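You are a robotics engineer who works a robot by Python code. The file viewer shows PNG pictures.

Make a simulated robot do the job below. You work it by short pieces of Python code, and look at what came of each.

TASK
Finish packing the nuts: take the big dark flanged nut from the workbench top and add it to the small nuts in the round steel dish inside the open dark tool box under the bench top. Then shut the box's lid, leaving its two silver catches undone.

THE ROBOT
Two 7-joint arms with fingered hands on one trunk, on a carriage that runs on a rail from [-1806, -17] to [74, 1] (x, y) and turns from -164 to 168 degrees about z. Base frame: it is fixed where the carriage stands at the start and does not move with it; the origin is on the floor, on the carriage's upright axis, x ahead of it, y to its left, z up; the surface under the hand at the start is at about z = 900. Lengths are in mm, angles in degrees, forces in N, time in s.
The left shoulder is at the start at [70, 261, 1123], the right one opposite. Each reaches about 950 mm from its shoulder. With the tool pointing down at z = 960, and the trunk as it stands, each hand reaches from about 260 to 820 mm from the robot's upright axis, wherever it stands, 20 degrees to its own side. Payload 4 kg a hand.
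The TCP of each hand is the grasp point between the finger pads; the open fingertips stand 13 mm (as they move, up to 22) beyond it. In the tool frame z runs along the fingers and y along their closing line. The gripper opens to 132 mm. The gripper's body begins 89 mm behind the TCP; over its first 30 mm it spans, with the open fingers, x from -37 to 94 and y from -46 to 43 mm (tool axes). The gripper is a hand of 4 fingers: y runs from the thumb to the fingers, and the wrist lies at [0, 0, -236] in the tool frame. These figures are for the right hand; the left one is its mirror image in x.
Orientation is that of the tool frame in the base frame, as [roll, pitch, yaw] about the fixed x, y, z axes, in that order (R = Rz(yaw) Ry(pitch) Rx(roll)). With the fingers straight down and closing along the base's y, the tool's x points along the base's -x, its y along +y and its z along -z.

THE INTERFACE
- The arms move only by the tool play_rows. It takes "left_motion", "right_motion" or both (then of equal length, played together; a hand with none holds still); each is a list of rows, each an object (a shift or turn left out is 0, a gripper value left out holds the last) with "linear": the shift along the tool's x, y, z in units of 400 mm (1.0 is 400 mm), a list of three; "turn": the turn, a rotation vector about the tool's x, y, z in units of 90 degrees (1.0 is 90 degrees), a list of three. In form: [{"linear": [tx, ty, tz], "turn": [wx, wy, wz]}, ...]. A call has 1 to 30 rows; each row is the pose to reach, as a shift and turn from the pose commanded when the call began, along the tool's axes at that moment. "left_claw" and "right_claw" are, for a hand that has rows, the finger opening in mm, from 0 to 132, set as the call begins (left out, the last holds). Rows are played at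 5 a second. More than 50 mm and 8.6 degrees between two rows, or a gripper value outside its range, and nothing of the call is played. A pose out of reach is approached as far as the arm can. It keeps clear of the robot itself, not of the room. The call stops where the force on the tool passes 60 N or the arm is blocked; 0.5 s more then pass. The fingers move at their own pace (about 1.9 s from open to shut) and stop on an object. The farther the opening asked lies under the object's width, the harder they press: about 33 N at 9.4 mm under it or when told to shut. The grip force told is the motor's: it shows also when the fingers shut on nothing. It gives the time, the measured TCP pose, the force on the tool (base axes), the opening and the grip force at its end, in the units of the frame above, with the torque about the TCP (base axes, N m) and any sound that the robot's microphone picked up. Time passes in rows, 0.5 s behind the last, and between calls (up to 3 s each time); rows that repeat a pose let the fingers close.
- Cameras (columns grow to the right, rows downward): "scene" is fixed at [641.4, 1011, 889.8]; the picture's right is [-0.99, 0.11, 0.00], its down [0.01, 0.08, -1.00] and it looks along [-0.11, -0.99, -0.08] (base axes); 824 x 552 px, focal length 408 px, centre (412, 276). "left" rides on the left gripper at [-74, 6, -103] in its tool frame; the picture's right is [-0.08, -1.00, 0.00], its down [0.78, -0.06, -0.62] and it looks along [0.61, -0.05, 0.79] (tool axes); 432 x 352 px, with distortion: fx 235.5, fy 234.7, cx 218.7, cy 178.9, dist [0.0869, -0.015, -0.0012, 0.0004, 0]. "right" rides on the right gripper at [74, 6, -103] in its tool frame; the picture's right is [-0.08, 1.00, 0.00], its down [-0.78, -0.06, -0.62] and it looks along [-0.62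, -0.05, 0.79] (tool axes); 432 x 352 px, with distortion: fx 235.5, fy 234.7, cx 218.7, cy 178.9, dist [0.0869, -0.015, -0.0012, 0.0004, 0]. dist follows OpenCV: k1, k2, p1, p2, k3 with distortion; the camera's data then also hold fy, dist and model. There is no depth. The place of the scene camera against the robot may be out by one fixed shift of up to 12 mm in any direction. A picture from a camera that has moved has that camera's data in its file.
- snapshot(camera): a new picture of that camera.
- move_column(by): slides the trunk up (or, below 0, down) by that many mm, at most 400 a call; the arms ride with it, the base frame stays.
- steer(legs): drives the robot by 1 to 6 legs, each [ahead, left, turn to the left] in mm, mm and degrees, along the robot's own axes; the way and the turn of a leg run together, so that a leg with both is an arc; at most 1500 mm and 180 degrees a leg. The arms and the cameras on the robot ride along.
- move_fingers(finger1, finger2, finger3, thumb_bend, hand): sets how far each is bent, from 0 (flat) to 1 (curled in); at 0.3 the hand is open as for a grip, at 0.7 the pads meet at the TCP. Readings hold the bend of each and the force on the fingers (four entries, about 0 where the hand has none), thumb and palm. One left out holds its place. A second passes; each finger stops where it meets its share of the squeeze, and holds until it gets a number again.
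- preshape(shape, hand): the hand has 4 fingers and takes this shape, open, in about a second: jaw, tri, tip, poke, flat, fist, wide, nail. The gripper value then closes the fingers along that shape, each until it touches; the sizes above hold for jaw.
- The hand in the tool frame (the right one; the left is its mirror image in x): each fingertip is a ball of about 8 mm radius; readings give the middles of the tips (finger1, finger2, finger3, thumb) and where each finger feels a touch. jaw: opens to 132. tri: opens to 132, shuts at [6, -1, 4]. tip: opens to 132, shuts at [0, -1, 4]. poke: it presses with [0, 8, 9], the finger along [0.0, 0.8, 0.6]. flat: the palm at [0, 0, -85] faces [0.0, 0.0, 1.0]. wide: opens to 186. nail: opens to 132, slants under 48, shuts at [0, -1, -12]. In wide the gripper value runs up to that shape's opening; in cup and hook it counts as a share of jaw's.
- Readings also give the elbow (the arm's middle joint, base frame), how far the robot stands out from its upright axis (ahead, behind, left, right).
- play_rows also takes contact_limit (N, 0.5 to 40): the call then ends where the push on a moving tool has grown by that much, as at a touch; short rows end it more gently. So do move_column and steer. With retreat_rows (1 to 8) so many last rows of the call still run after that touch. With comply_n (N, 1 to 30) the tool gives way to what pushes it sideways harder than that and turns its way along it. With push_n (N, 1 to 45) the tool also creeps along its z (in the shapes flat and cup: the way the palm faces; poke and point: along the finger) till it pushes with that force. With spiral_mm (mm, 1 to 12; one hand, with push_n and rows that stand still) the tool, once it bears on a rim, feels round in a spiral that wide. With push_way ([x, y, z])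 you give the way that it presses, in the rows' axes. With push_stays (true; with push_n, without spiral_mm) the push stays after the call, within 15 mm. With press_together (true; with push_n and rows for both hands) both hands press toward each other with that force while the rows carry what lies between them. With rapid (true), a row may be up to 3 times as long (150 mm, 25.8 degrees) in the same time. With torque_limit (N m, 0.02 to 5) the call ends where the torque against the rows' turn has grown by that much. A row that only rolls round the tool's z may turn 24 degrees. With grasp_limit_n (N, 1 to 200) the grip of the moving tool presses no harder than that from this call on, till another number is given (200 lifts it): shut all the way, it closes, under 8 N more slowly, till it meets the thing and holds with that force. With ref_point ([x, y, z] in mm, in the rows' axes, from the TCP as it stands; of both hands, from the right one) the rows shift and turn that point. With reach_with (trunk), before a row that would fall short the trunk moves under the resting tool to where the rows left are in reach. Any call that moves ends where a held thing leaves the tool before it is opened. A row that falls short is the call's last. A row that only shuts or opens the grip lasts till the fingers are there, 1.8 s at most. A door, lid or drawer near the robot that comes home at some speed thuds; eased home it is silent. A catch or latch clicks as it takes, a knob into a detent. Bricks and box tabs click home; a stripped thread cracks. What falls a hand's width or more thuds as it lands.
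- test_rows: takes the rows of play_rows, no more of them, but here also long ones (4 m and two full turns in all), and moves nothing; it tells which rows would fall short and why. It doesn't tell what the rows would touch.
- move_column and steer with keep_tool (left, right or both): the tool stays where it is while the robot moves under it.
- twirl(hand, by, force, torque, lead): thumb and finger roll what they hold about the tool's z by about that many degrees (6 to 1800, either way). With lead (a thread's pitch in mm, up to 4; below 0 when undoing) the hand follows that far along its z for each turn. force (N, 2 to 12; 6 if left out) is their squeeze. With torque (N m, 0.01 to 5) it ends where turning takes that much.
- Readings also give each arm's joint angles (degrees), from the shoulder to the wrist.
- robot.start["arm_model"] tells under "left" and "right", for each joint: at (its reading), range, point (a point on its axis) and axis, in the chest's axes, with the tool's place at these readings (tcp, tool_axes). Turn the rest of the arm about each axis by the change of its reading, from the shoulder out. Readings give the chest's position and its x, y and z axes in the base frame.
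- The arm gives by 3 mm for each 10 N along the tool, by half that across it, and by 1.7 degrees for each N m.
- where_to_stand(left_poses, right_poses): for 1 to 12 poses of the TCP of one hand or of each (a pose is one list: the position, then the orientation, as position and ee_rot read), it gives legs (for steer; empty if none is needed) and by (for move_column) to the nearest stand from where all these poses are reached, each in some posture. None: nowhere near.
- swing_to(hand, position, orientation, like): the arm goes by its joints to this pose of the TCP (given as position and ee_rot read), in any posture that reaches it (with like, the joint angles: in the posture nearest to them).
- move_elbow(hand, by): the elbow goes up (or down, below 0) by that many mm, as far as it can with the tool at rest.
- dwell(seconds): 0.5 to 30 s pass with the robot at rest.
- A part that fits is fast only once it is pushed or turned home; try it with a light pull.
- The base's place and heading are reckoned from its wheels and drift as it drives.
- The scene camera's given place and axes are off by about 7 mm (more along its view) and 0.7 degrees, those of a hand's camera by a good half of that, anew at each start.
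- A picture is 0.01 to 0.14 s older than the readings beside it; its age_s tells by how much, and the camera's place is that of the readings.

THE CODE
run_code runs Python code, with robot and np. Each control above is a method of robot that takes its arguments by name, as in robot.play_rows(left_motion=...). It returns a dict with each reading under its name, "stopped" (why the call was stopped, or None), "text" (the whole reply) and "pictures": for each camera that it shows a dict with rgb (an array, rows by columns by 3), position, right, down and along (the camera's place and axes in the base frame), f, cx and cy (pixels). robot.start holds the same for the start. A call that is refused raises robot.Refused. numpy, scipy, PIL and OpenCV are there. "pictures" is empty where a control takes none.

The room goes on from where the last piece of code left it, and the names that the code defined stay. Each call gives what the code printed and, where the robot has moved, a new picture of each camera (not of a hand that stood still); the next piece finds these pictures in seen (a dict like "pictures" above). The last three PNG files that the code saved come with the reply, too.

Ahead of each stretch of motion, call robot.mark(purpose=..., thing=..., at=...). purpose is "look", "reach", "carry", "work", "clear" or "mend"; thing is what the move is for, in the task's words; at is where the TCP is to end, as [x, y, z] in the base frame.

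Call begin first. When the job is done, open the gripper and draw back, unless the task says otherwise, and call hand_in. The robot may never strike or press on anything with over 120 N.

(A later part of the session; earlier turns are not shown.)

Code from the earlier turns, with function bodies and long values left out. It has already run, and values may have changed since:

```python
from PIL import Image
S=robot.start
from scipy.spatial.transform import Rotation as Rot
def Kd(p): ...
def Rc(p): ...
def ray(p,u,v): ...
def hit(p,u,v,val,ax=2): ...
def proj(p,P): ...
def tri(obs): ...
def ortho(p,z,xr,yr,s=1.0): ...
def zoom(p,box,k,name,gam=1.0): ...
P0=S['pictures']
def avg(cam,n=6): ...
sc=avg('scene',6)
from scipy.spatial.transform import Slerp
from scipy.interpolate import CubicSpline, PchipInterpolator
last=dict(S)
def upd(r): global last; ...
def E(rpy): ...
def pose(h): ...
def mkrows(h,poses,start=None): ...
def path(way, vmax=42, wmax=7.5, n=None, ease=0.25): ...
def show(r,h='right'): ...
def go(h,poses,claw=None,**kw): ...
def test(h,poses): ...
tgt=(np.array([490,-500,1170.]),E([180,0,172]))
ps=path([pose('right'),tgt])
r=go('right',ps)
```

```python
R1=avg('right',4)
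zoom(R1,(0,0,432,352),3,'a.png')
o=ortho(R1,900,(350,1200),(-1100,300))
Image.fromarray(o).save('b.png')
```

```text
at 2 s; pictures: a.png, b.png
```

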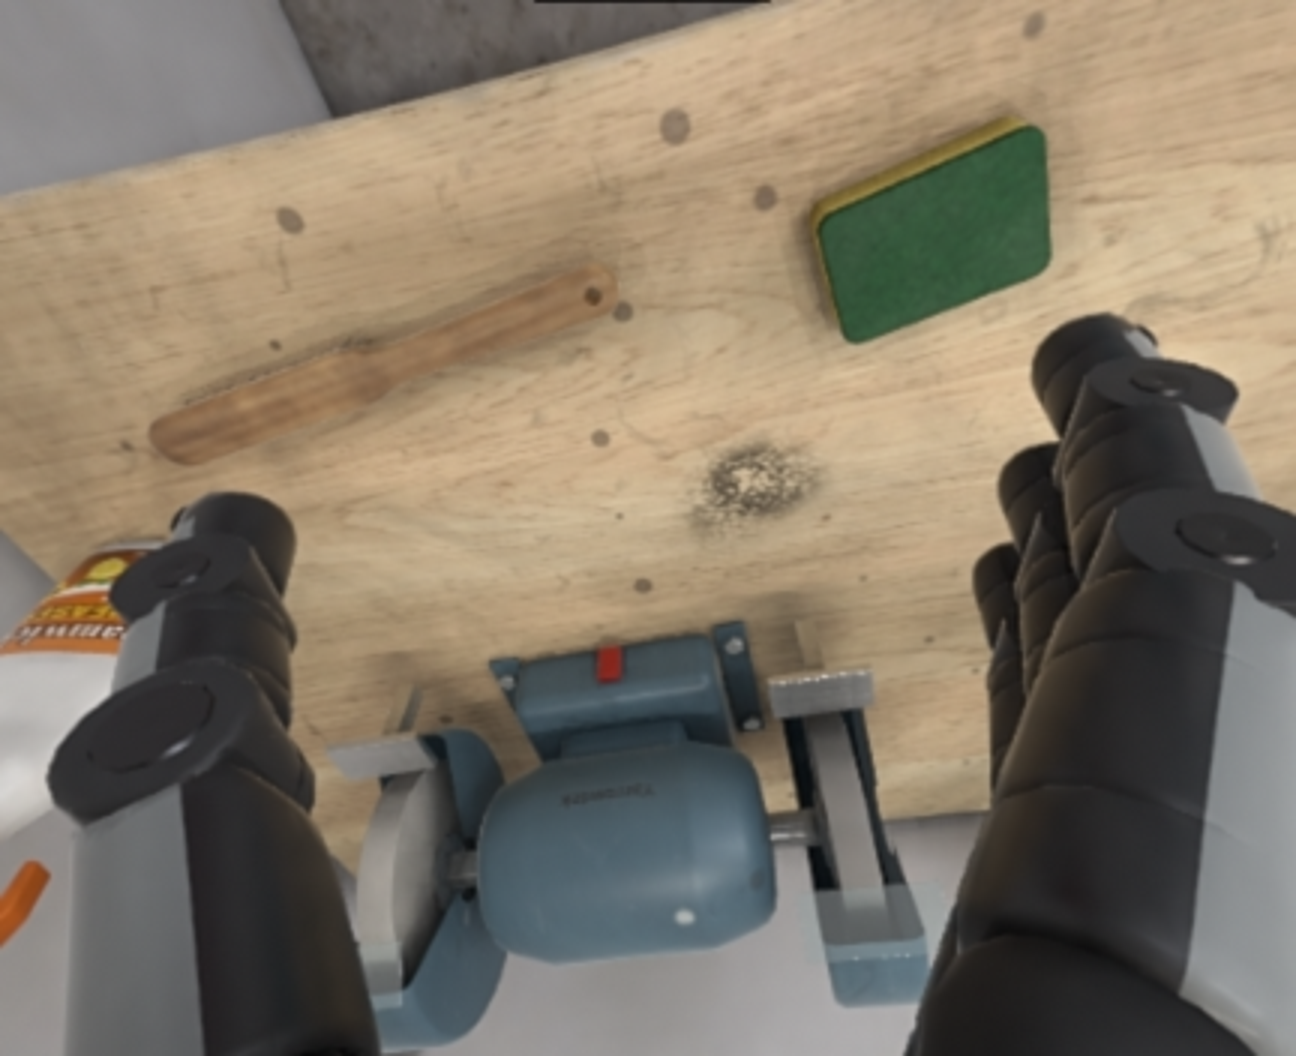

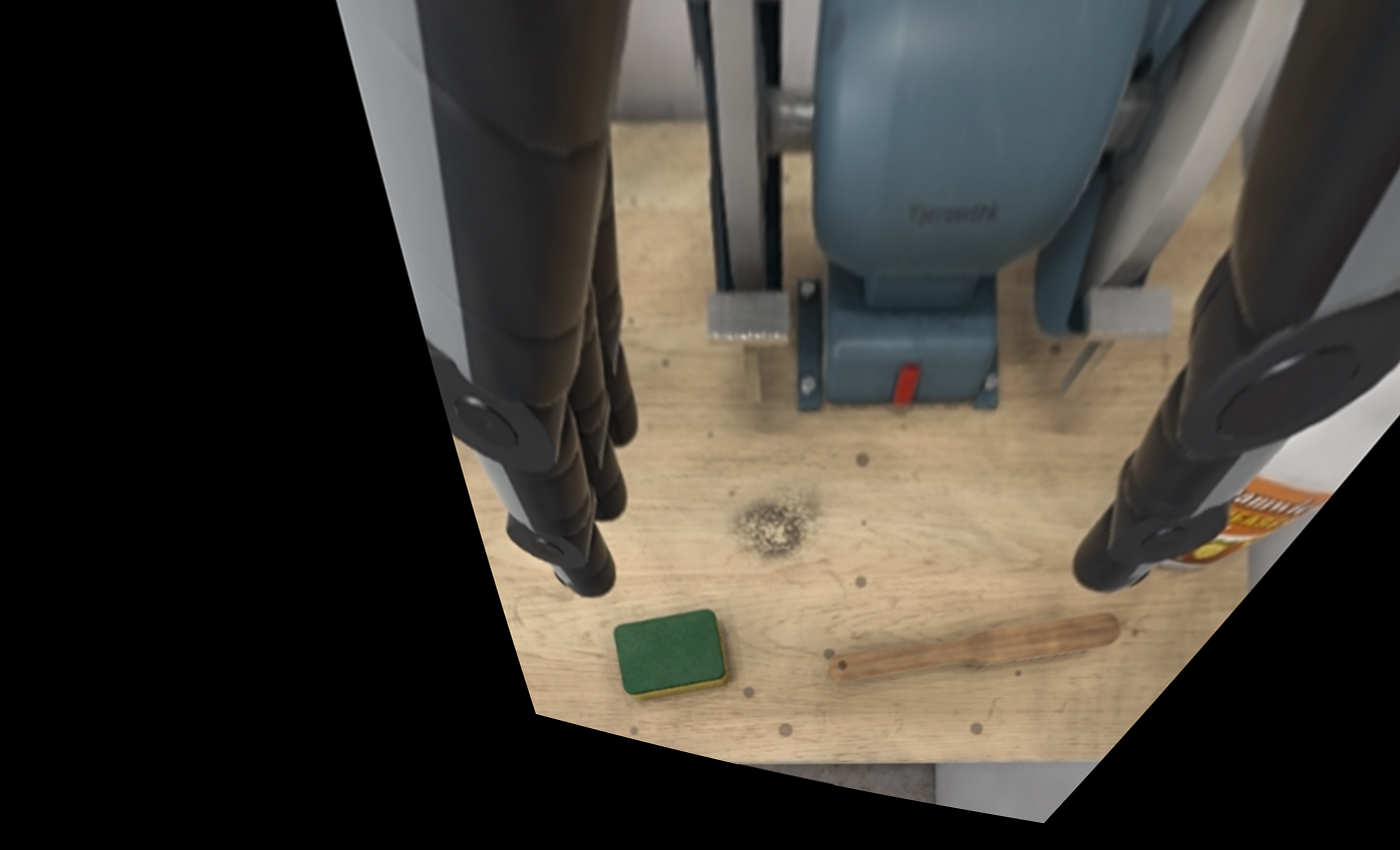

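```python
zoom(sc,(320,212,360,236),24,'a.png',0.9)
tgt=(np.array([722,165,1065.]),E([180,0,180]))
ps=path([pose('left'),(np.array([655,245,1140.]),E([180,0,180])),tgt])
print(len(ps),test('left',ps))
robot.mark(purpose='reach',thing='big dark flanged nut',at=tgt[0].tolist())
r=go('left',ps); show(r,'left')
```

```text
9 every row is in reach
left fingertips at the last pose, as now bent (base frame): [[745.0, 237.0, 1059.0], [722.0, 237.0, 1059.0], [699.0, 237.0, 1059.0], [722.0, 87.0, 1060.0]]
stopped: None t 4.6
  left_position [721.5, 164.9, 1062.6]
  left_ee_rot [-179.9, -0.1, -179.9]
  left_force [-0.6, -0.4, -0.4]
  left_wrist_torque [0.01, 0.01, -0.01]
  left_grip_width 131.9
  left_grip_force 0.2
  left_shape jaw
  left_bend [0.3, 0.3, 0.3, 0.3]
  left_finger forces [0.1, 0.0, 0.0, 0.0, 0.0, 0.0]
  left_fingertips [[-23.2, 74.2, 5.0], [-0.6, 73.8, 4.6], [22.8, 73.0, 4.5], [-0.2, -76.1, 4.1]]
  left_joint angles [109.1, 10.4, -107.8, 29.6, -68.5, 99.5, -71.8]
  left_elbow [426.1, 298.3, 1234.7]
  trunk travel left (down, up) [-600.0, 340.0]
  robot x, y, heading [-2.1, 3.2, 0.0]
  chest position [-1.1, -0.5, 1122.7]
at 5 s; pictures: scene, left, a.png
```

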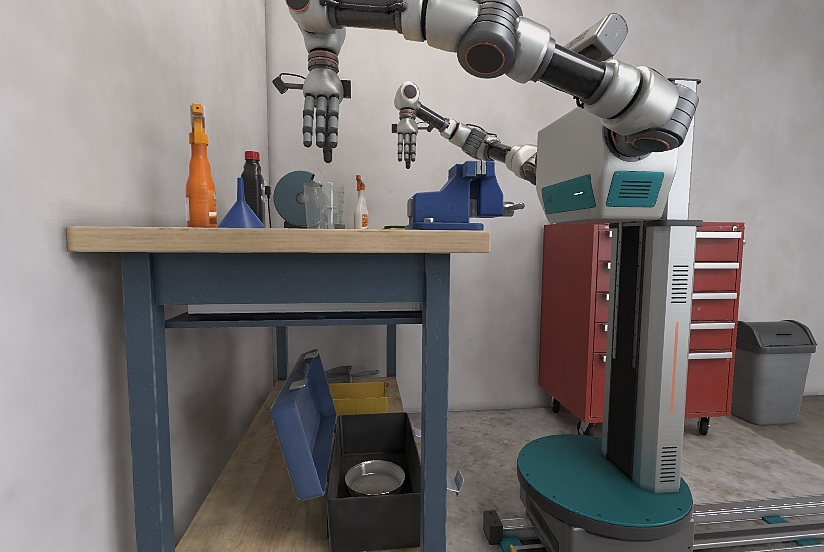

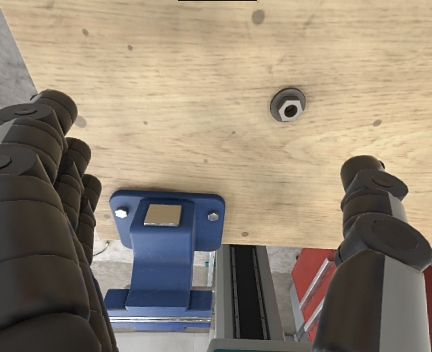

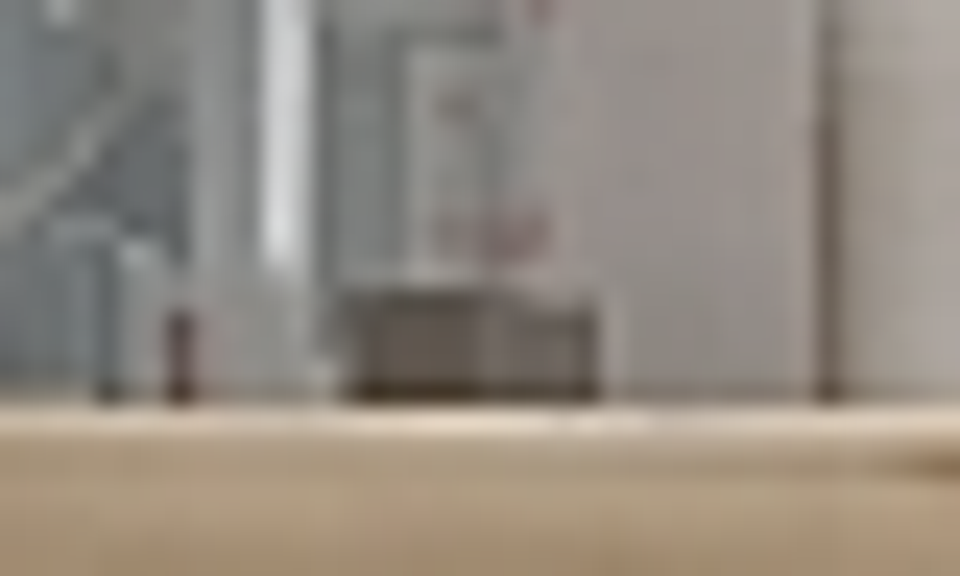

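```python
L1=avg('left',4)
zoom(L1,(260,76,320,136),16,'a.png',0.8)
print(hit(L1,288,105,902))
c=hit(L1,288,105,902)
o=ortho(L1,918,(c[0]-40,c[0]+40),(c[1]-40,c[1]+40),0.1)
Image.fromarray(o).save('b.png')
o1=ortho(P0['left'],900,(400,800),(-100,400),0.7);o2=ortho(L1,900,(400,800),(-100,400),0.7)
Image.fromarray(np.hstack([o1,o2])).save('c.png')
```

```text
[700.7  85.1 902. ]
at 5 s; pictures: a.png, b.png, c.png
```

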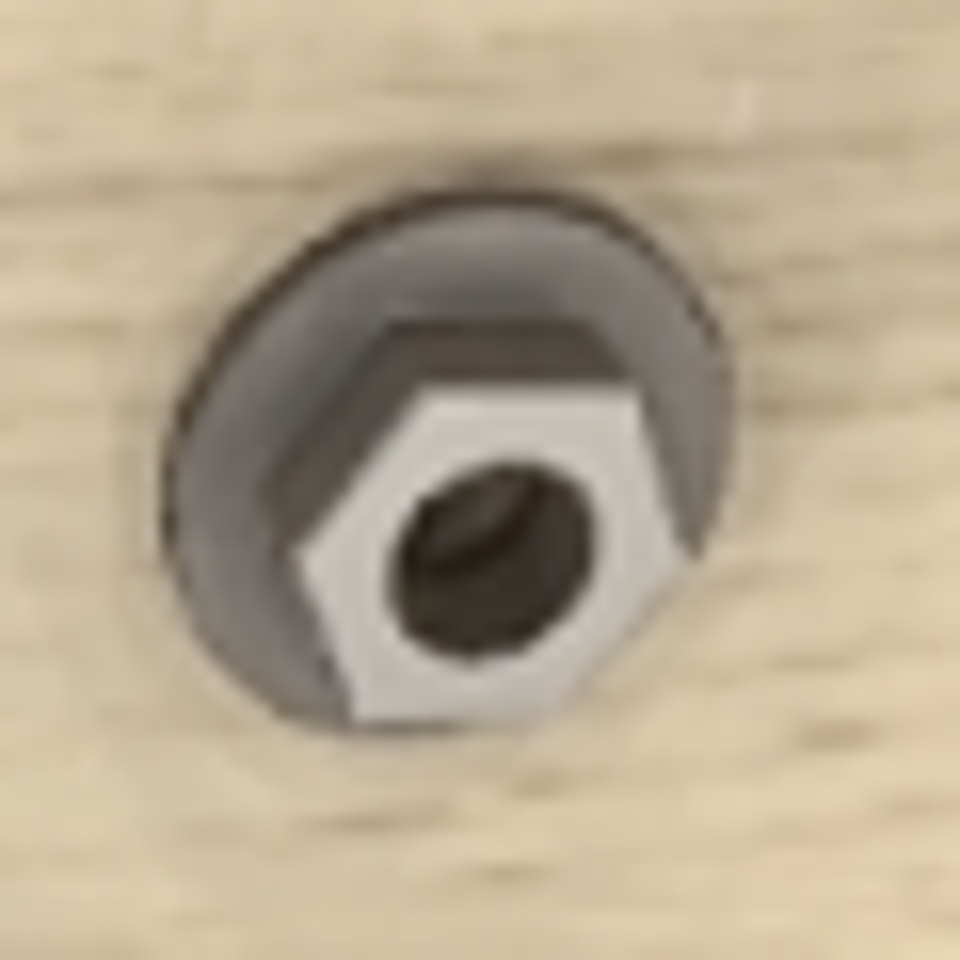

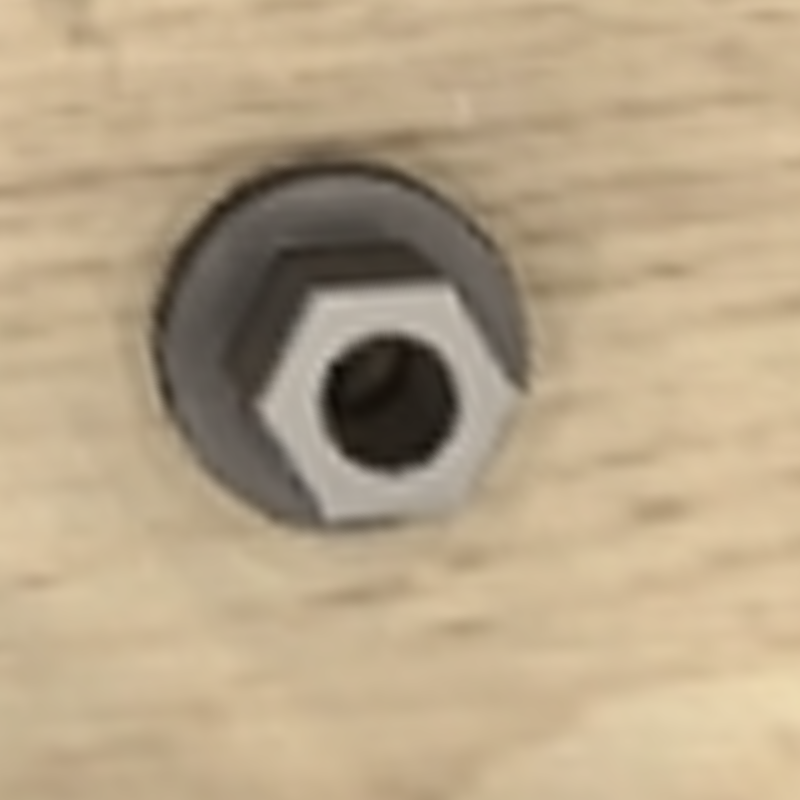

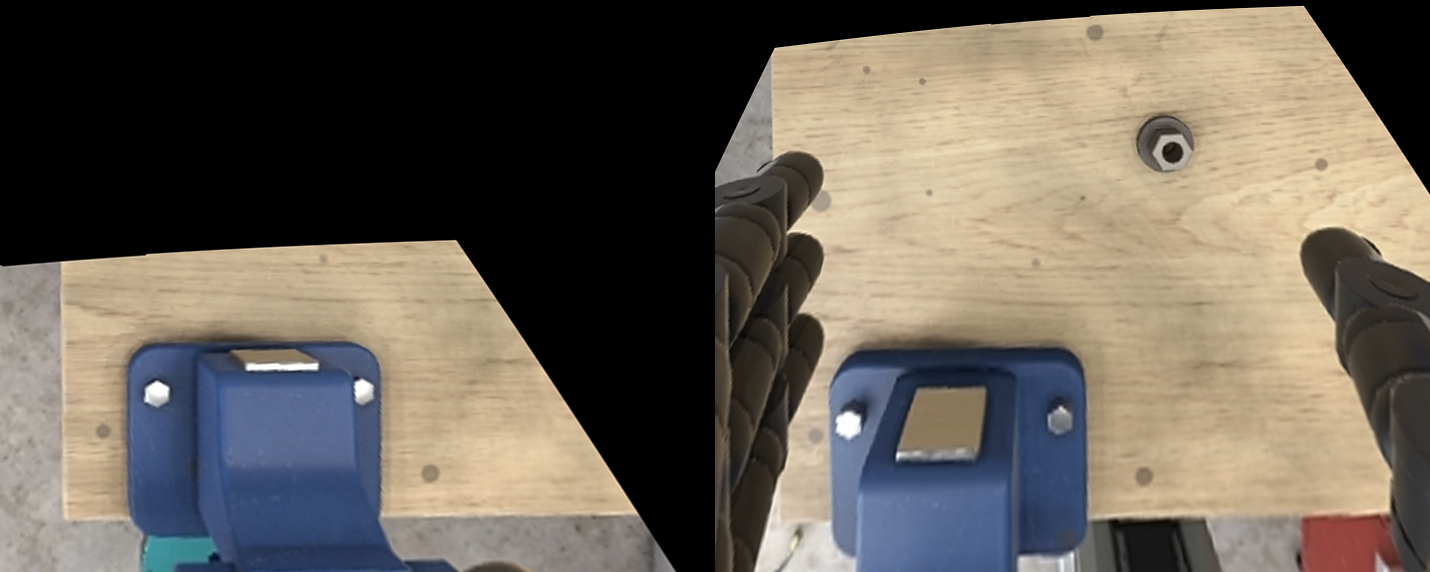

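```python
robot.mark(purpose='reach',thing='big dark flanged nut',at=[701,85,918])
r=upd(robot.preshape(shape='tip',hand='left')); print(r['left_fingertips'],r['left_grip_width'])
Rg=E([180,0,153])
tgt=(np.array([701,86,965.]),Rg)
ps=path([pose('left'),(np.array([706,100,1005.]),E([180,0,159])),tgt],vmax=32)
print(len(ps),test('left',ps))
r=go('left',ps,claw=48); show(r,'left')
```

```text
[[-23.7, 100.6, -11.1], [-0.6, 73.8, 4.6], [22.6, 101.1, -11.3], [-0.2, -76.1, 4.1]] 131.9
6 every row is in reach
left fingertips at the last pose, as now bent (base frame): [[768.0, 165.0, 977.0], [735.0, 151.0, 961.0], [727.0, 186.0, 977.0], [667.0, 18.0, 962.0]]
stopped: None t 7.1
  left_position [700.1, 86.5, 966.4]
  left_ee_rot [179.8, -0.1, 152.8]
  left_force [0.2, -0.5, 0.0]
  left_wrist_torque [0.04, -0.02, 0.01]
  left_grip_width 56.7
  left_grip_force 3.4
  left_shape tip
  left_bend [0.01, 0.55, 0.01, 0.51]
  left_finger forces [0.0, 0.0, 0.0, 0.0, 0.0, 0.1]
  left_fingertips [[-23.2, 101.5, -12.1], [0.0, 33.4, 6.3], [23.5, 102.1, -12.4], [-0.1, -40.5, 4.0]]
  left_joint angles [102.8, 8.3, -108.1, 41.5, -69.8, 89.2, -86.2]
  left_elbow [435.3, 285.0, 1194.4]
  trunk travel left (down, up) [-600.0, 340.0]
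  robot x, y, heading [-2.1, 3.2, 0.0]
  chest position [0.4, -0.8, 1124.7]
at 7 s; pictures: scene, left
```

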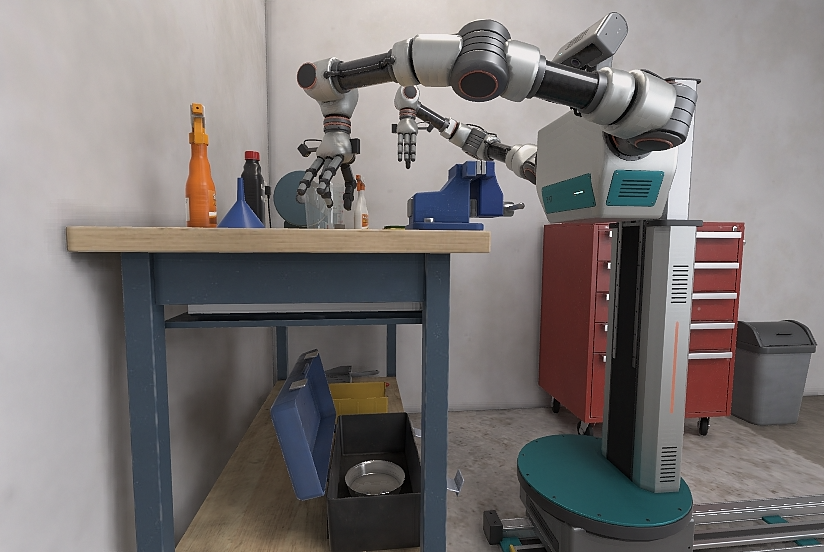

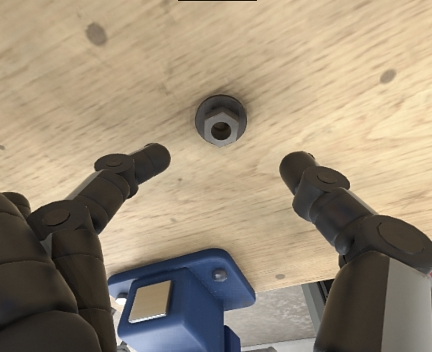

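```python
rr=robot.snapshot(camera='left'); print({k:v for k,v in rr.items() if k.startswith('left_')})
L2=avg('left',4)
zoom(L2,(190,88,254,152),15,'a.png',0.7)
o=ortho(L2,918,(660,740),(45,125),0.1); Image.fromarray(o).save('b.png')
print(tri([(L1,260+492/16-0.5,76+560/16-0.5),(L2,220.8,130.3)]))
T,R=pose('left')
for t in ([0,31,6],[0,-35,4]): print(proj(L2,T+R.apply(t)))
```

```text
{}
(array([699.8,  85.7, 916.6]), [array([-0. ,  0.3]), array([-0.2, -0.4])])
[[163.5 161.6]]
[[281.3 171.1]]
at 7 s; pictures: a.png, b.png
```

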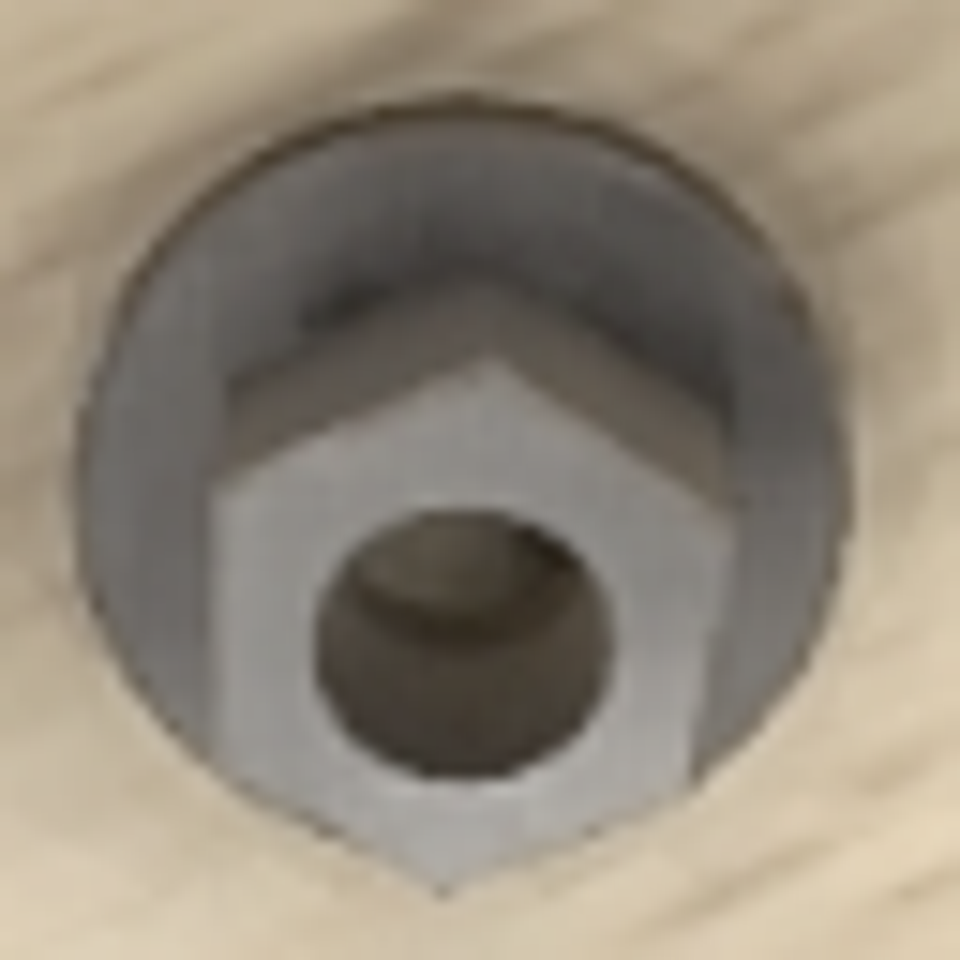

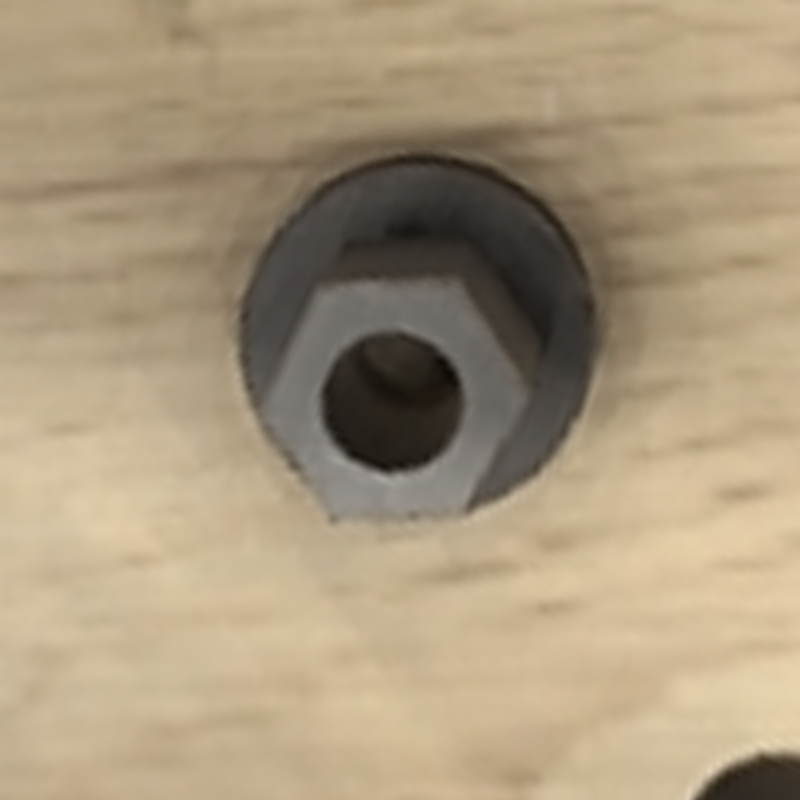

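```python
tgt=(np.array([700.5,86.5,917.]),Rg)
ps=path([pose('left'),tgt],n=5,ease=0.4)
r=go('left',ps,claw=42); show(r,'left')
if r['stopped'] is None and abs(r['left_force'][2])<3:
    r=go('left',[pose('left')]*2,claw=0,grasp_limit_n=14); show(r,'left')
```

```text
stopped: None t 8.6
  left_position [701.7, 86.5, 915.4]
  left_ee_rot [179.8, -0.2, 152.8]
  left_force [-0.1, 0.0, -0.5]
  left_wrist_torque [0.0, 0.0, -0.02]
  left_grip_width 42.2
  left_grip_force 0.1
  left_shape tip
  left_bend [0.01, 0.58, 0.01, 0.57]
  left_finger forces [0.0, 0.0, 0.1, 0.1, 0.1, 0.0]
  left_fingertips [[-22.9, 103.2, -13.4], [-0.7, 28.6, 5.8], [23.7, 102.3, -12.7], [0.2, -30.0, 3.1]]
  left_joint angles [98.9, 8.8, -108.7, 42.9, -71.5, 85.1, -85.3]
  left_elbow [441.6, 290.0, 1172.7]
  trunk travel left (down, up) [-600.0, 340.0]
  robot x, y, heading [-2.1, 3.2, 0.0]
  chest position [0.5, -0.6, 1124.7]
stopped: None t 10.3
  left_position [700.9, 85.4, 916.8]
  left_ee_rot [179.7, -0.1, 152.8]
  left_force [-0.1, 0.3, 2.7]
  left_mean force [0.2, -0.08, 0.9]
  left_wrist_torque [0.06, 0.02, 0.01]
  left_grip_width 21.1
  left_grip_force 13.6
  left_shape tip
  left_bend [0.07, 0.64, 0.07, 0.63]
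  left_finger forces [0.1, 13.4, 0.0, 0.0, 14.3, 0.2]
  left_fingertips [[-22.4, 96.7, -8.1], [-0.2, 16.8, 4.6], [22.7, 98.0, -7.9], [-0.6, -21.4, 3.0]]
  left_touch [None, [3.0, 16.4, 14.4], None, [-0.1, -15.0, 4.4]]
  left_joint angles [99.0, 8.8, -108.7, 43.0, -71.5, 85.1, -85.3]
  left_elbow [441.6, 290.0, 1172.7]
  trunk travel left (down, up) [-600.0, 340.0]
  robot x, y, heading [-2.1, 3.2, 0.0]
  chest position [0.3, -0.8, 1124.7]
at 10 s; pictures: scene, left
```

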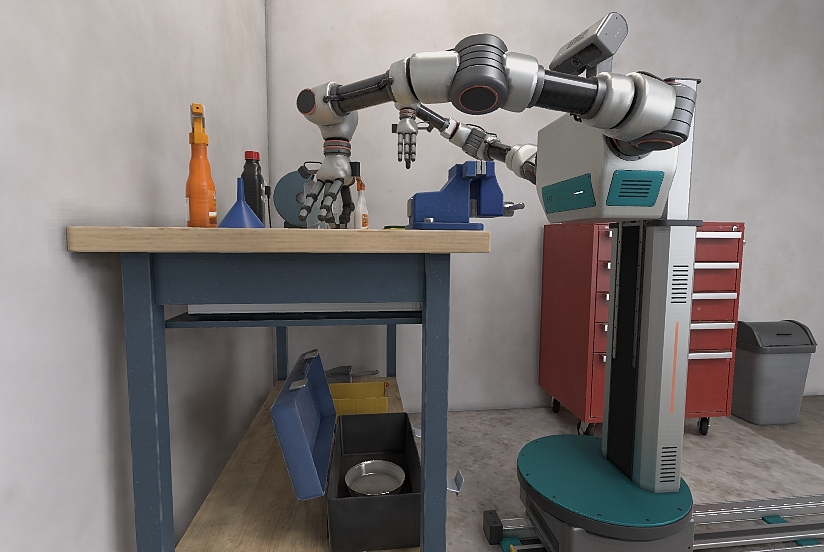

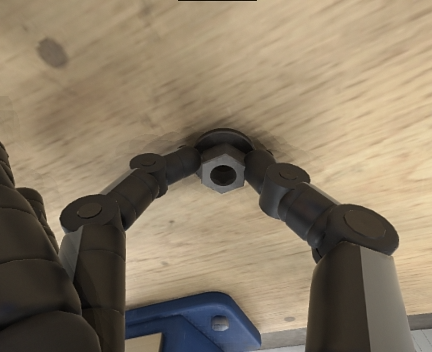

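```python
def HP(th,yaw=0,roll=0):
    # hand pitched th forward from straight down, heading yaw, rolled about its own z
    return Rot.from_euler('z',yaw,degrees=True)*Rot.from_euler('y',-th,degrees=True)*E([180,0,180])*Rot.from_euler('z',roll,degrees=True)
print('vise jaw',hit(L1,212,300,1010),hit(L1,106,300,1010),hit(P0['left'],230,181,945),hit(P0['left'],345,175,1012))
p0,R0=pose('left')
way=[(p0,R0),(p0+[0,0,35],R0),(np.array([660,55,985.]),HP(5,-22)),(np.array([560,20,988.]),HP(16,-14)),(np.array([478,20,975.]),HP(25,-10))]
ps=path(way,vmax=40,ease=0.3)
print(len(ps),test('left',ps))
robot.mark(purpose='carry',thing='big dark flanged nut',at=[630,60,320])
r=go('left',ps); show(r,'left')
```

```text
vise jaw [ 457.8  154.2 1010. ] [ 451.4  297.5 1010. ] [359.6 305.  945. ] [ 436.4  149.3 1012. ]
11 every row is in reach
left fingertips at the last pose, as now bent (base frame): [[513.0, 112.0, 992.0], [484.0, 36.0, 971.0], [472.0, 119.0, 972.0], [477.0, -2.0, 973.0]]
stopped: None t 12.9
  left_position [479.1, 18.1, 975.7]
  left_ee_rot [-179.5, 24.8, 170.4]
  left_force [0.3, 0.0, -0.3]
  left_wrist_torque [0.01, -0.02, 0.03]
  left_grip_width 20.4
  left_grip_force 14.6
  left_shape tip
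  left_bend [0.2, 0.64, 0.2, 0.63]
  left_finger forces [0.1, 11.5, 0.0, 0.1, 13.0, 0.0]
  left_fingertips [[-23.7, 83.5, 2.0], [0.0, 17.0, 5.9], [22.9, 84.5, 2.4], [0.0, -20.1, 3.5]]
  left_touch [None, [3.9, 15.3, 13.1], None, [1.4, -16.2, 6.2]]
  left_joint angles [121.2, 18.2, -108.8, 112.3, -90.5, 67.7, -5.4]
  left_elbow [385.8, 349.6, 1306.4]
  trunk travel left (down, up) [-600.0, 340.0]
  robot x, y, heading [-2.1, 3.2, 0.0]
  chest position [0.4, -0.7, 1124.3]
at 13 s; pictures: scene, left
```

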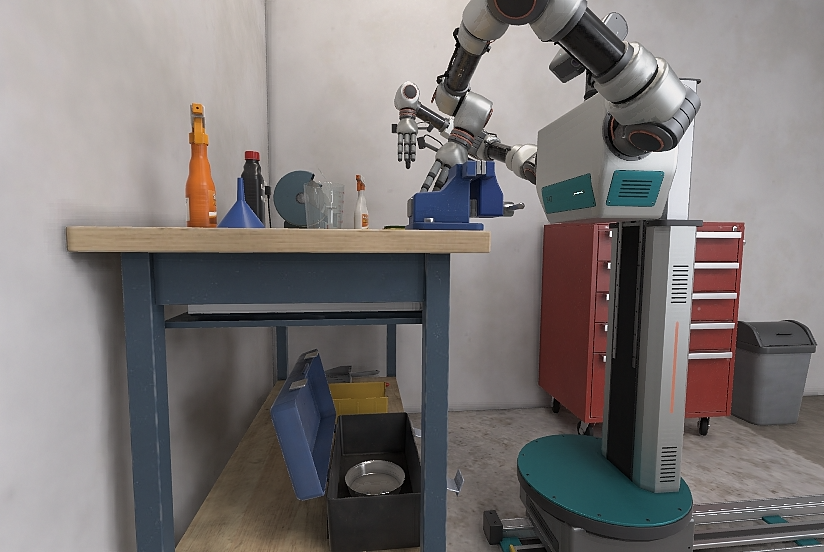

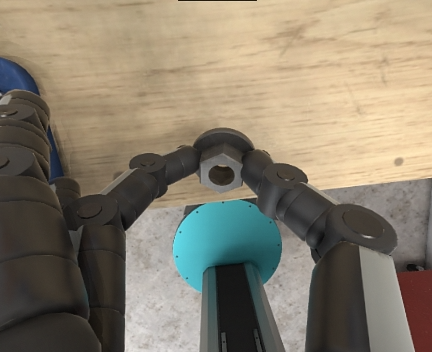

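```python
r=upd(robot.steer(legs=[[-150,0,0]])); show(r,'left'); print(r['right_position'])
if r['stopped'] is None and r['left_position'][0]<340 and r['right_position'][0]<350 and r['left_grip_width']>17:
    r=upd(robot.move_column(by=-400)); show(r,'left'); print(r['right_position'],r['right_force'])
```

```text
stopped: None t 14.9
  left_position [332.5, 16.5, 975.6]
  left_ee_rot [-179.5, 24.9, 170.3]
  left_force [0.2, 0.2, 0.2]
  left_wrist_torque [0.04, 0.0, 0.0]
  left_grip_width 20.4
  left_grip_force 14.1
  left_shape tip
  left_bend [0.2, 0.64, 0.2, 0.63]
  left_finger forces [0.0, 11.7, 0.0, 0.0, 12.9, 0.0]
  left_fingertips [[-23.7, 83.5, 2.0], [0.0, 17.0, 5.9], [22.9, 84.5, 2.4], [0.0, -20.1, 3.5]]
  left_touch [None, [4.4, 16.1, 13.9], None, [0.3, -15.7, 5.5]]
  left_joint angles [121.2, 18.1, -108.8, 112.3, -90.7, 67.7, -5.4]
  left_elbow [237.6, 347.7, 1299.3]
  trunk travel left (down, up) [-601.0, 339.0]
  robot x, y, heading [-148.4, -4.3, -0.6]
  chest position [-146.9, -2.3, 1122.8]
[341.1, -501.3, 1171.1]
stopped: None t 20.5
  left_position [331.6, 16.3, 577.8]
  left_ee_rot [-179.6, 24.9, 170.3]
  left_force [-0.8, 0.1, -0.7]
  left_wrist_torque [0.05, -0.01, -0.01]
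  left_grip_width 20.4
  left_grip_force 13.8
  left_shape tip
  left_bend [0.2, 0.64, 0.2, 0.63]
  left_finger forces [0.0, 11.4, 0.0, 0.1, 12.5, 0.0]
  left_fingertips [[-23.7, 83.5, 2.0], [0.0, 17.0, 5.9], [22.9, 84.5, 2.4], [0.0, -20.1, 3.5]]
  left_touch [None, [3.6, 15.7, 14.2], None, [1.0, -17.2, 6.5]]
  left_joint angles [121.4, 18.1, -108.8, 112.3, -90.5, 67.7, -5.5]
  left_elbow [235.1, 348.8, 904.2]
  trunk travel left (down, up) [-201.0, 739.0]
  robot x, y, heading [-148.6, -4.3, -0.6]
  chest position [-148.4, -1.3, 723.6]
[339.3, -499.9, 771.1] [-0.4, -0.3, 0.7]
at 20 s; pictures: scene, right, left
```

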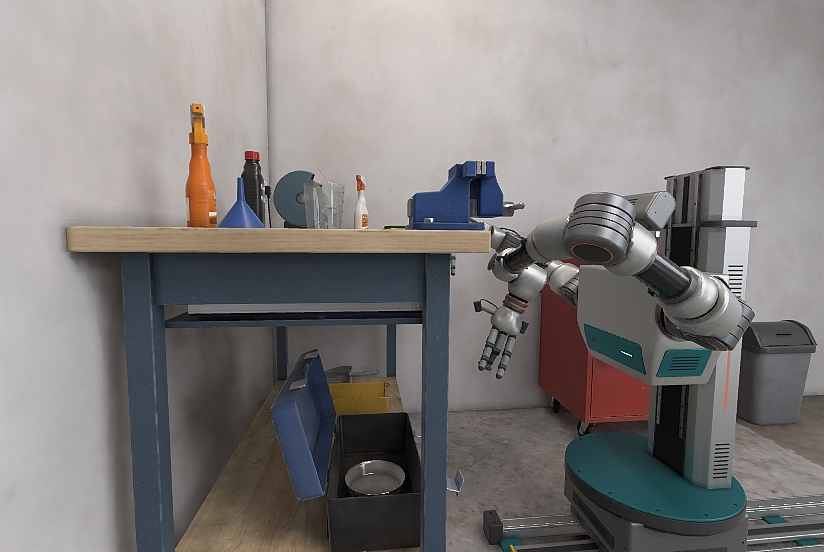

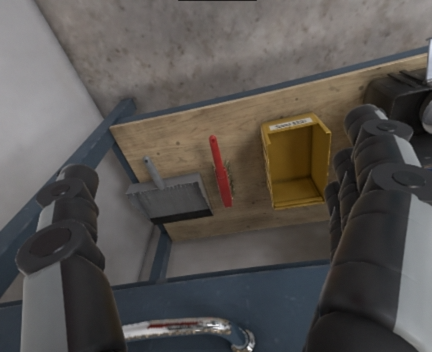

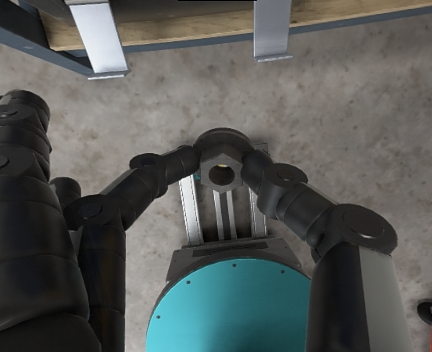

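```python
L3=avg('left',3); R3=avg('right',3); sc3=avg('scene',4)
zoom(L3,(0,0,432,110),3.2,'a.png',0.7)
zoom(sc3,(400,320,540,510),6,'b.png',0.7)
zoom(R3,(0,20,432,352),3,'c.png',0.6)
T,R=pose('left')
for t in last['left_fingertips']: print(proj(sc3,T+R.apply(t)))
print(proj(sc3,[436,355,900]),proj(sc3,[700,85.6,917]))
```

```text
[[485.6 373.7]]
[[490.4 370.6]]
[[503.6 382.5]]
[[489.  365.3]]
[[493.2 238.1]] [[341.4 232. ]]
at 20 s; pictures: a.png, b.png, c.png
```

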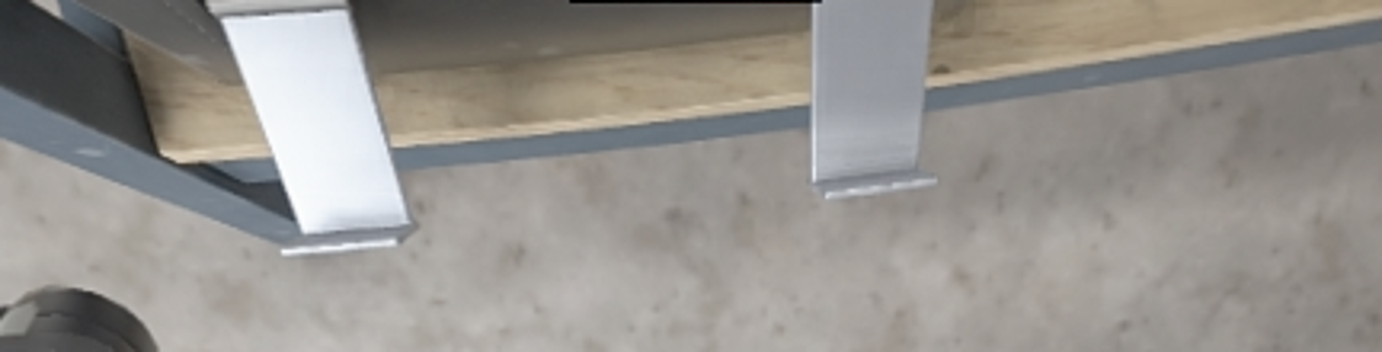

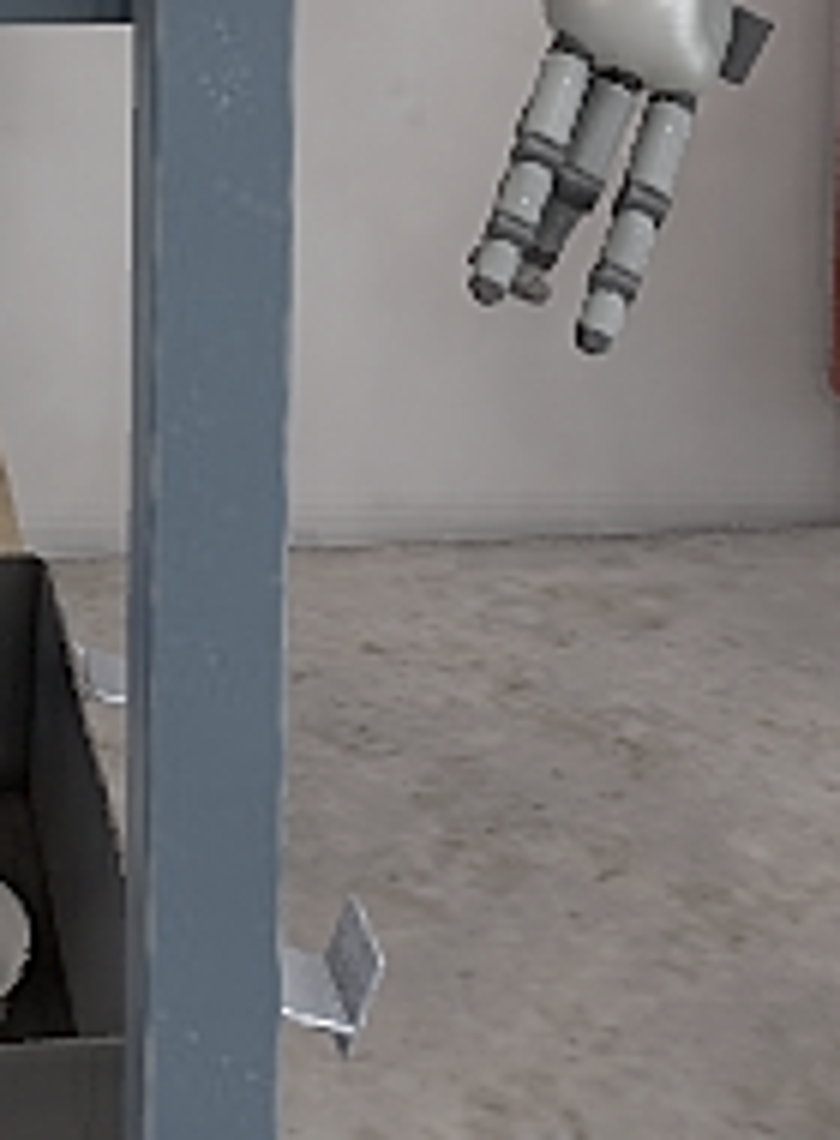

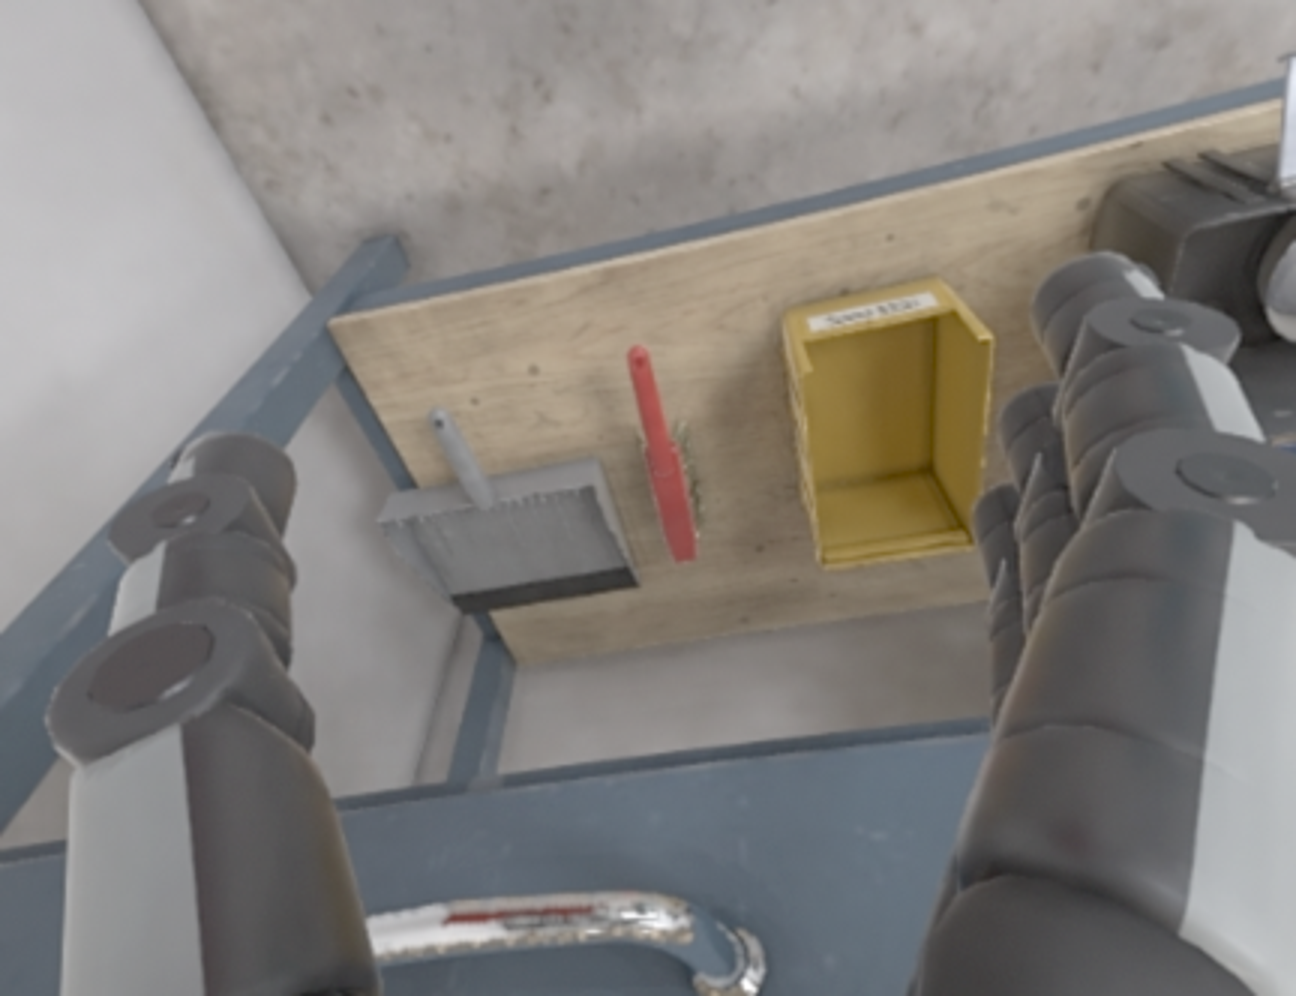

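```python
from scipy.optimize import least_squares
T,R=pose('left'); ft=last['left_fingertips']
cal=[(T+R.apply(ft[0]),(480.7,367.5)),(T+R.apply(ft[2]),(498.3,375.7)),([436,355,900],(489.8,231.3)),([700,85.6,917],(339.2,223.7)),([1078,355,900],(66.5,226.3))]
def cam2(p,x):
    q=dict(p); M=Rot.from_rotvec(x[:3],degrees=True)
    for k in('right','down','along'): q[k]=M.apply(p[k])
    q['position']=p['position']+x[3:6]; return q
def res(x):
    q=cam2(sc3,x); return np.r_[np.concatenate([(proj(q,P)[0]-uv)/0.8 for P,uv in cal]),x[:3]/0.7,x[3:]/6]
f=least_squares(res,np.zeros(6)); print(f.x,f.fun); XC=f.x
SC=cam2(sc3,XC)
def zz(u,v,box,k): return (box[0]+u/k-0.5,box[1]+v/k-0.5)
B=(260,340)
print('catch tip +y',tri([(L3,*zz(283,254,(0,0),3.2)),(SC,*zz(382,965,(400,320),6))]))
print('catch tip -y',tri([(L3,*zz(398,243,(0,0),3.2)),(SC,*zz(356,897,(400,320),6))]))
print('far front rim corner',tri([(R3,*zz(1185,240,(0,20),3)),(SC,*zz(880,437,B,6))]))
print('far leg/shelf corner',tri([(R3,*zz(330,320,(0,20),3)),(SC,*zz(815,222,B,6))]))
print('rear far shelf corner',tri([(R3,*zz(517,667,(0,20),3)),(SC,*zz(103,243,B,6))]))
print('yellow bin',tri([(R3,*zz(992,338,(0,20),3)),(SC,*zz(768,343,B,6))]))
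```

```text
[ 0.9  0.5 -0.3 -1.6  2.3 -2.7] [ 0.3 -0.7  0.5  0.2  0.1  0.3 -0.8  0.7  0.  -0.4  1.2  0.8 -0.4 -0.3
  0.4 -0.4]
catch tip +y (array([425.2, 171. , 352.9]), [array([-0. ,  0.8]), array([-0.5, -0. ])])
catch tip -y (array([425.4, 125.2, 352.6]), [array([-0.1,  1.6]), array([-0.8, -0.1])])
far front rim corner (array([ 521.3, -165.7,  366.7]), [array([ 0.5, -1.6]), array([-0.9, -0.3])])
far leg/shelf corner (array([ 499. , -857.1,  236.1]), [array([0.1, 0.5]), array([0.3, 0.2])])
rear far shelf corner (array([1045.4, -859.9,  235.6]), [array([ 0. , -0.2]), array([-0.1, -0.1])])
yellow bin (array([ 569.6, -286.5,  368.6]), [array([ 0.1, -0.7]), array([-0.4, -0.2])])
at 20 s; pictures: none, as the robot has not moved
```

```python
H=lambda u,v,z,ax=2: hit(SC,*zz(u,v,B,6),z,ax)
print('rim',[H(u,v,366) for u,v in [(880,437),(472,455),(402,955),(965,917)]])
print('bottom near',[H(u,v,236) for u,v in [(600,1264),(960,1240)]])
print('inner floor far',[H(u,v,240) for u,v in [(497,690),(868,670)]])
for z in (270,280,290): print('dish',z,[H(u,v,z) for u,v in [(510,830),(872,818),(690,719),(690,931)]])
print('dish floor',[H(u,v,242) for u,v in [(690,803),(540,875),(850,860)]])
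print('lid near end',[H(u,v,228,1) for u,v in [(388,925),(235,965),(64,425),(212,358)]])
print('lid far end',[H(u,v,-166,1) for u,v in [(455,450),(352,80),(245,95)]])
print('drawer bottom',[hit(R3,*zz(u,v,(0,20),3),500,0) for u,v in [(400,797),(900,725)]], hit(R3,*zz(560,920,(0,20),3),470,0))
print([hit(SC,166,328,1045,0),hit(SC,422,324,200,1)])
```

```text
rim [array([ 518.6, -164.3,  366. ]), array([ 720.2, -161.2,  366. ]), array([717.7, 227. , 366. ]), array([527.6, 224.8, 366. ])]
bottom near [array([652.4, 209.5, 236. ]), array([525.9, 210.9, 236. ])]
inner floor far [array([ 709.2, -169.7,  240. ]), array([ 522.8, -171.7,  240. ])]
dish 270 [array([693.9,   0.9, 270. ]), array([538. ,   6.8, 270. ]), array([615.1, -80.6, 270. ]), array([618.4,  77.9, 270. ])]
dish 280 [array([693.1,  17.3, 280. ]), array([539.7,  23.1, 280. ]), array([615.5, -62.9, 280. ]), array([618.8,  93.1, 280. ])]
dish 290 [array([692.2,  33.7, 290. ]), array([541.3,  39.4, 290. ]), array([615.9, -45.2, 290. ]), array([619.1, 108.2, 290. ])]
dish floor [array([615.5, -58.6, 242. ]), array([681.7, -10. , 242. ]), array([546.1,  -8. , 242. ])]
lid near end [array([722.1, 228. , 377.5]), array([771.9, 228. , 366.7]), array([822.9, 228. , 553.8]), array([776.2, 228. , 574.5])]
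lid far end [array([ 728.8, -166. ,  366.8]), array([ 776.7, -166. ,  554.1]), array([ 827.2, -166. ,  547.8])]
drawer bottom [array([ 500. , -632.7,  735.4]), array([ 500. , -448.3,  730.7])] [ 470.  -554.6  794. ]
[array([1045. ,  143.2,  699.7]), array([525.3, 200. , 713.2])]
at 20 s; pictures: none, as the robot has not moved
```

```python
r=upd(robot.move_column(by=-165)); print(r['stopped'],r['left_position'],r['left_elbow'],r['right_position'])
if r['stopped'] is None:
    r=upd(robot.steer(legs=[[0,0,-13]],keep_tool='left')); show(r,'left'); print(r['right_position'],r['right_elbow'],r['chest axes'])
```

```text
None [331.2, 15.4, 410.7] [240.4, 346.3, 737.9] [340.1, -501.0, 605.6]
stopped: None t 25.4
  left_position [330.4, 16.7, 410.5]
  left_ee_rot [-179.7, 24.8, 170.4]
  left_force [0.5, -0.7, 0.2]
  left_wrist_torque [0.03, 0.0, -0.03]
  left_grip_width 20.4
  left_grip_force 14.1
  left_shape tip
  left_bend [0.2, 0.64, 0.2, 0.63]
  left_finger forces [0.0, 11.1, 0.0, 0.1, 12.1, 0.0]
  left_fingertips [[-23.7, 83.5, 2.0], [0.0, 17.0, 5.9], [22.9, 84.5, 2.4], [0.0, -20.1, 3.5]]
  left_touch [None, [3.9, 16.3, 14.1], None, [0.8, -17.8, 8.4]]
  left_joint angles [125.3, 31.6, -113.2, 123.3, -92.1, 71.4, 3.2]
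  left_elbow [287.3, 339.8, 742.5]
  trunk travel left (down, up) [-36.0, 904.0]
  robot x, y, heading [-147.8, -1.8, -12.9]
  chest position [-148.2, -1.5, 559.7]
[216.1, -597.4, 606.5] [-83.3, -615.2, 698.0] [[0.9746, -0.2239, 0.0], [0.2239, 0.9746, -0.0001], [0.0, 0.0001, 1.0]]
at 25 s; pictures: scene, right, left
```

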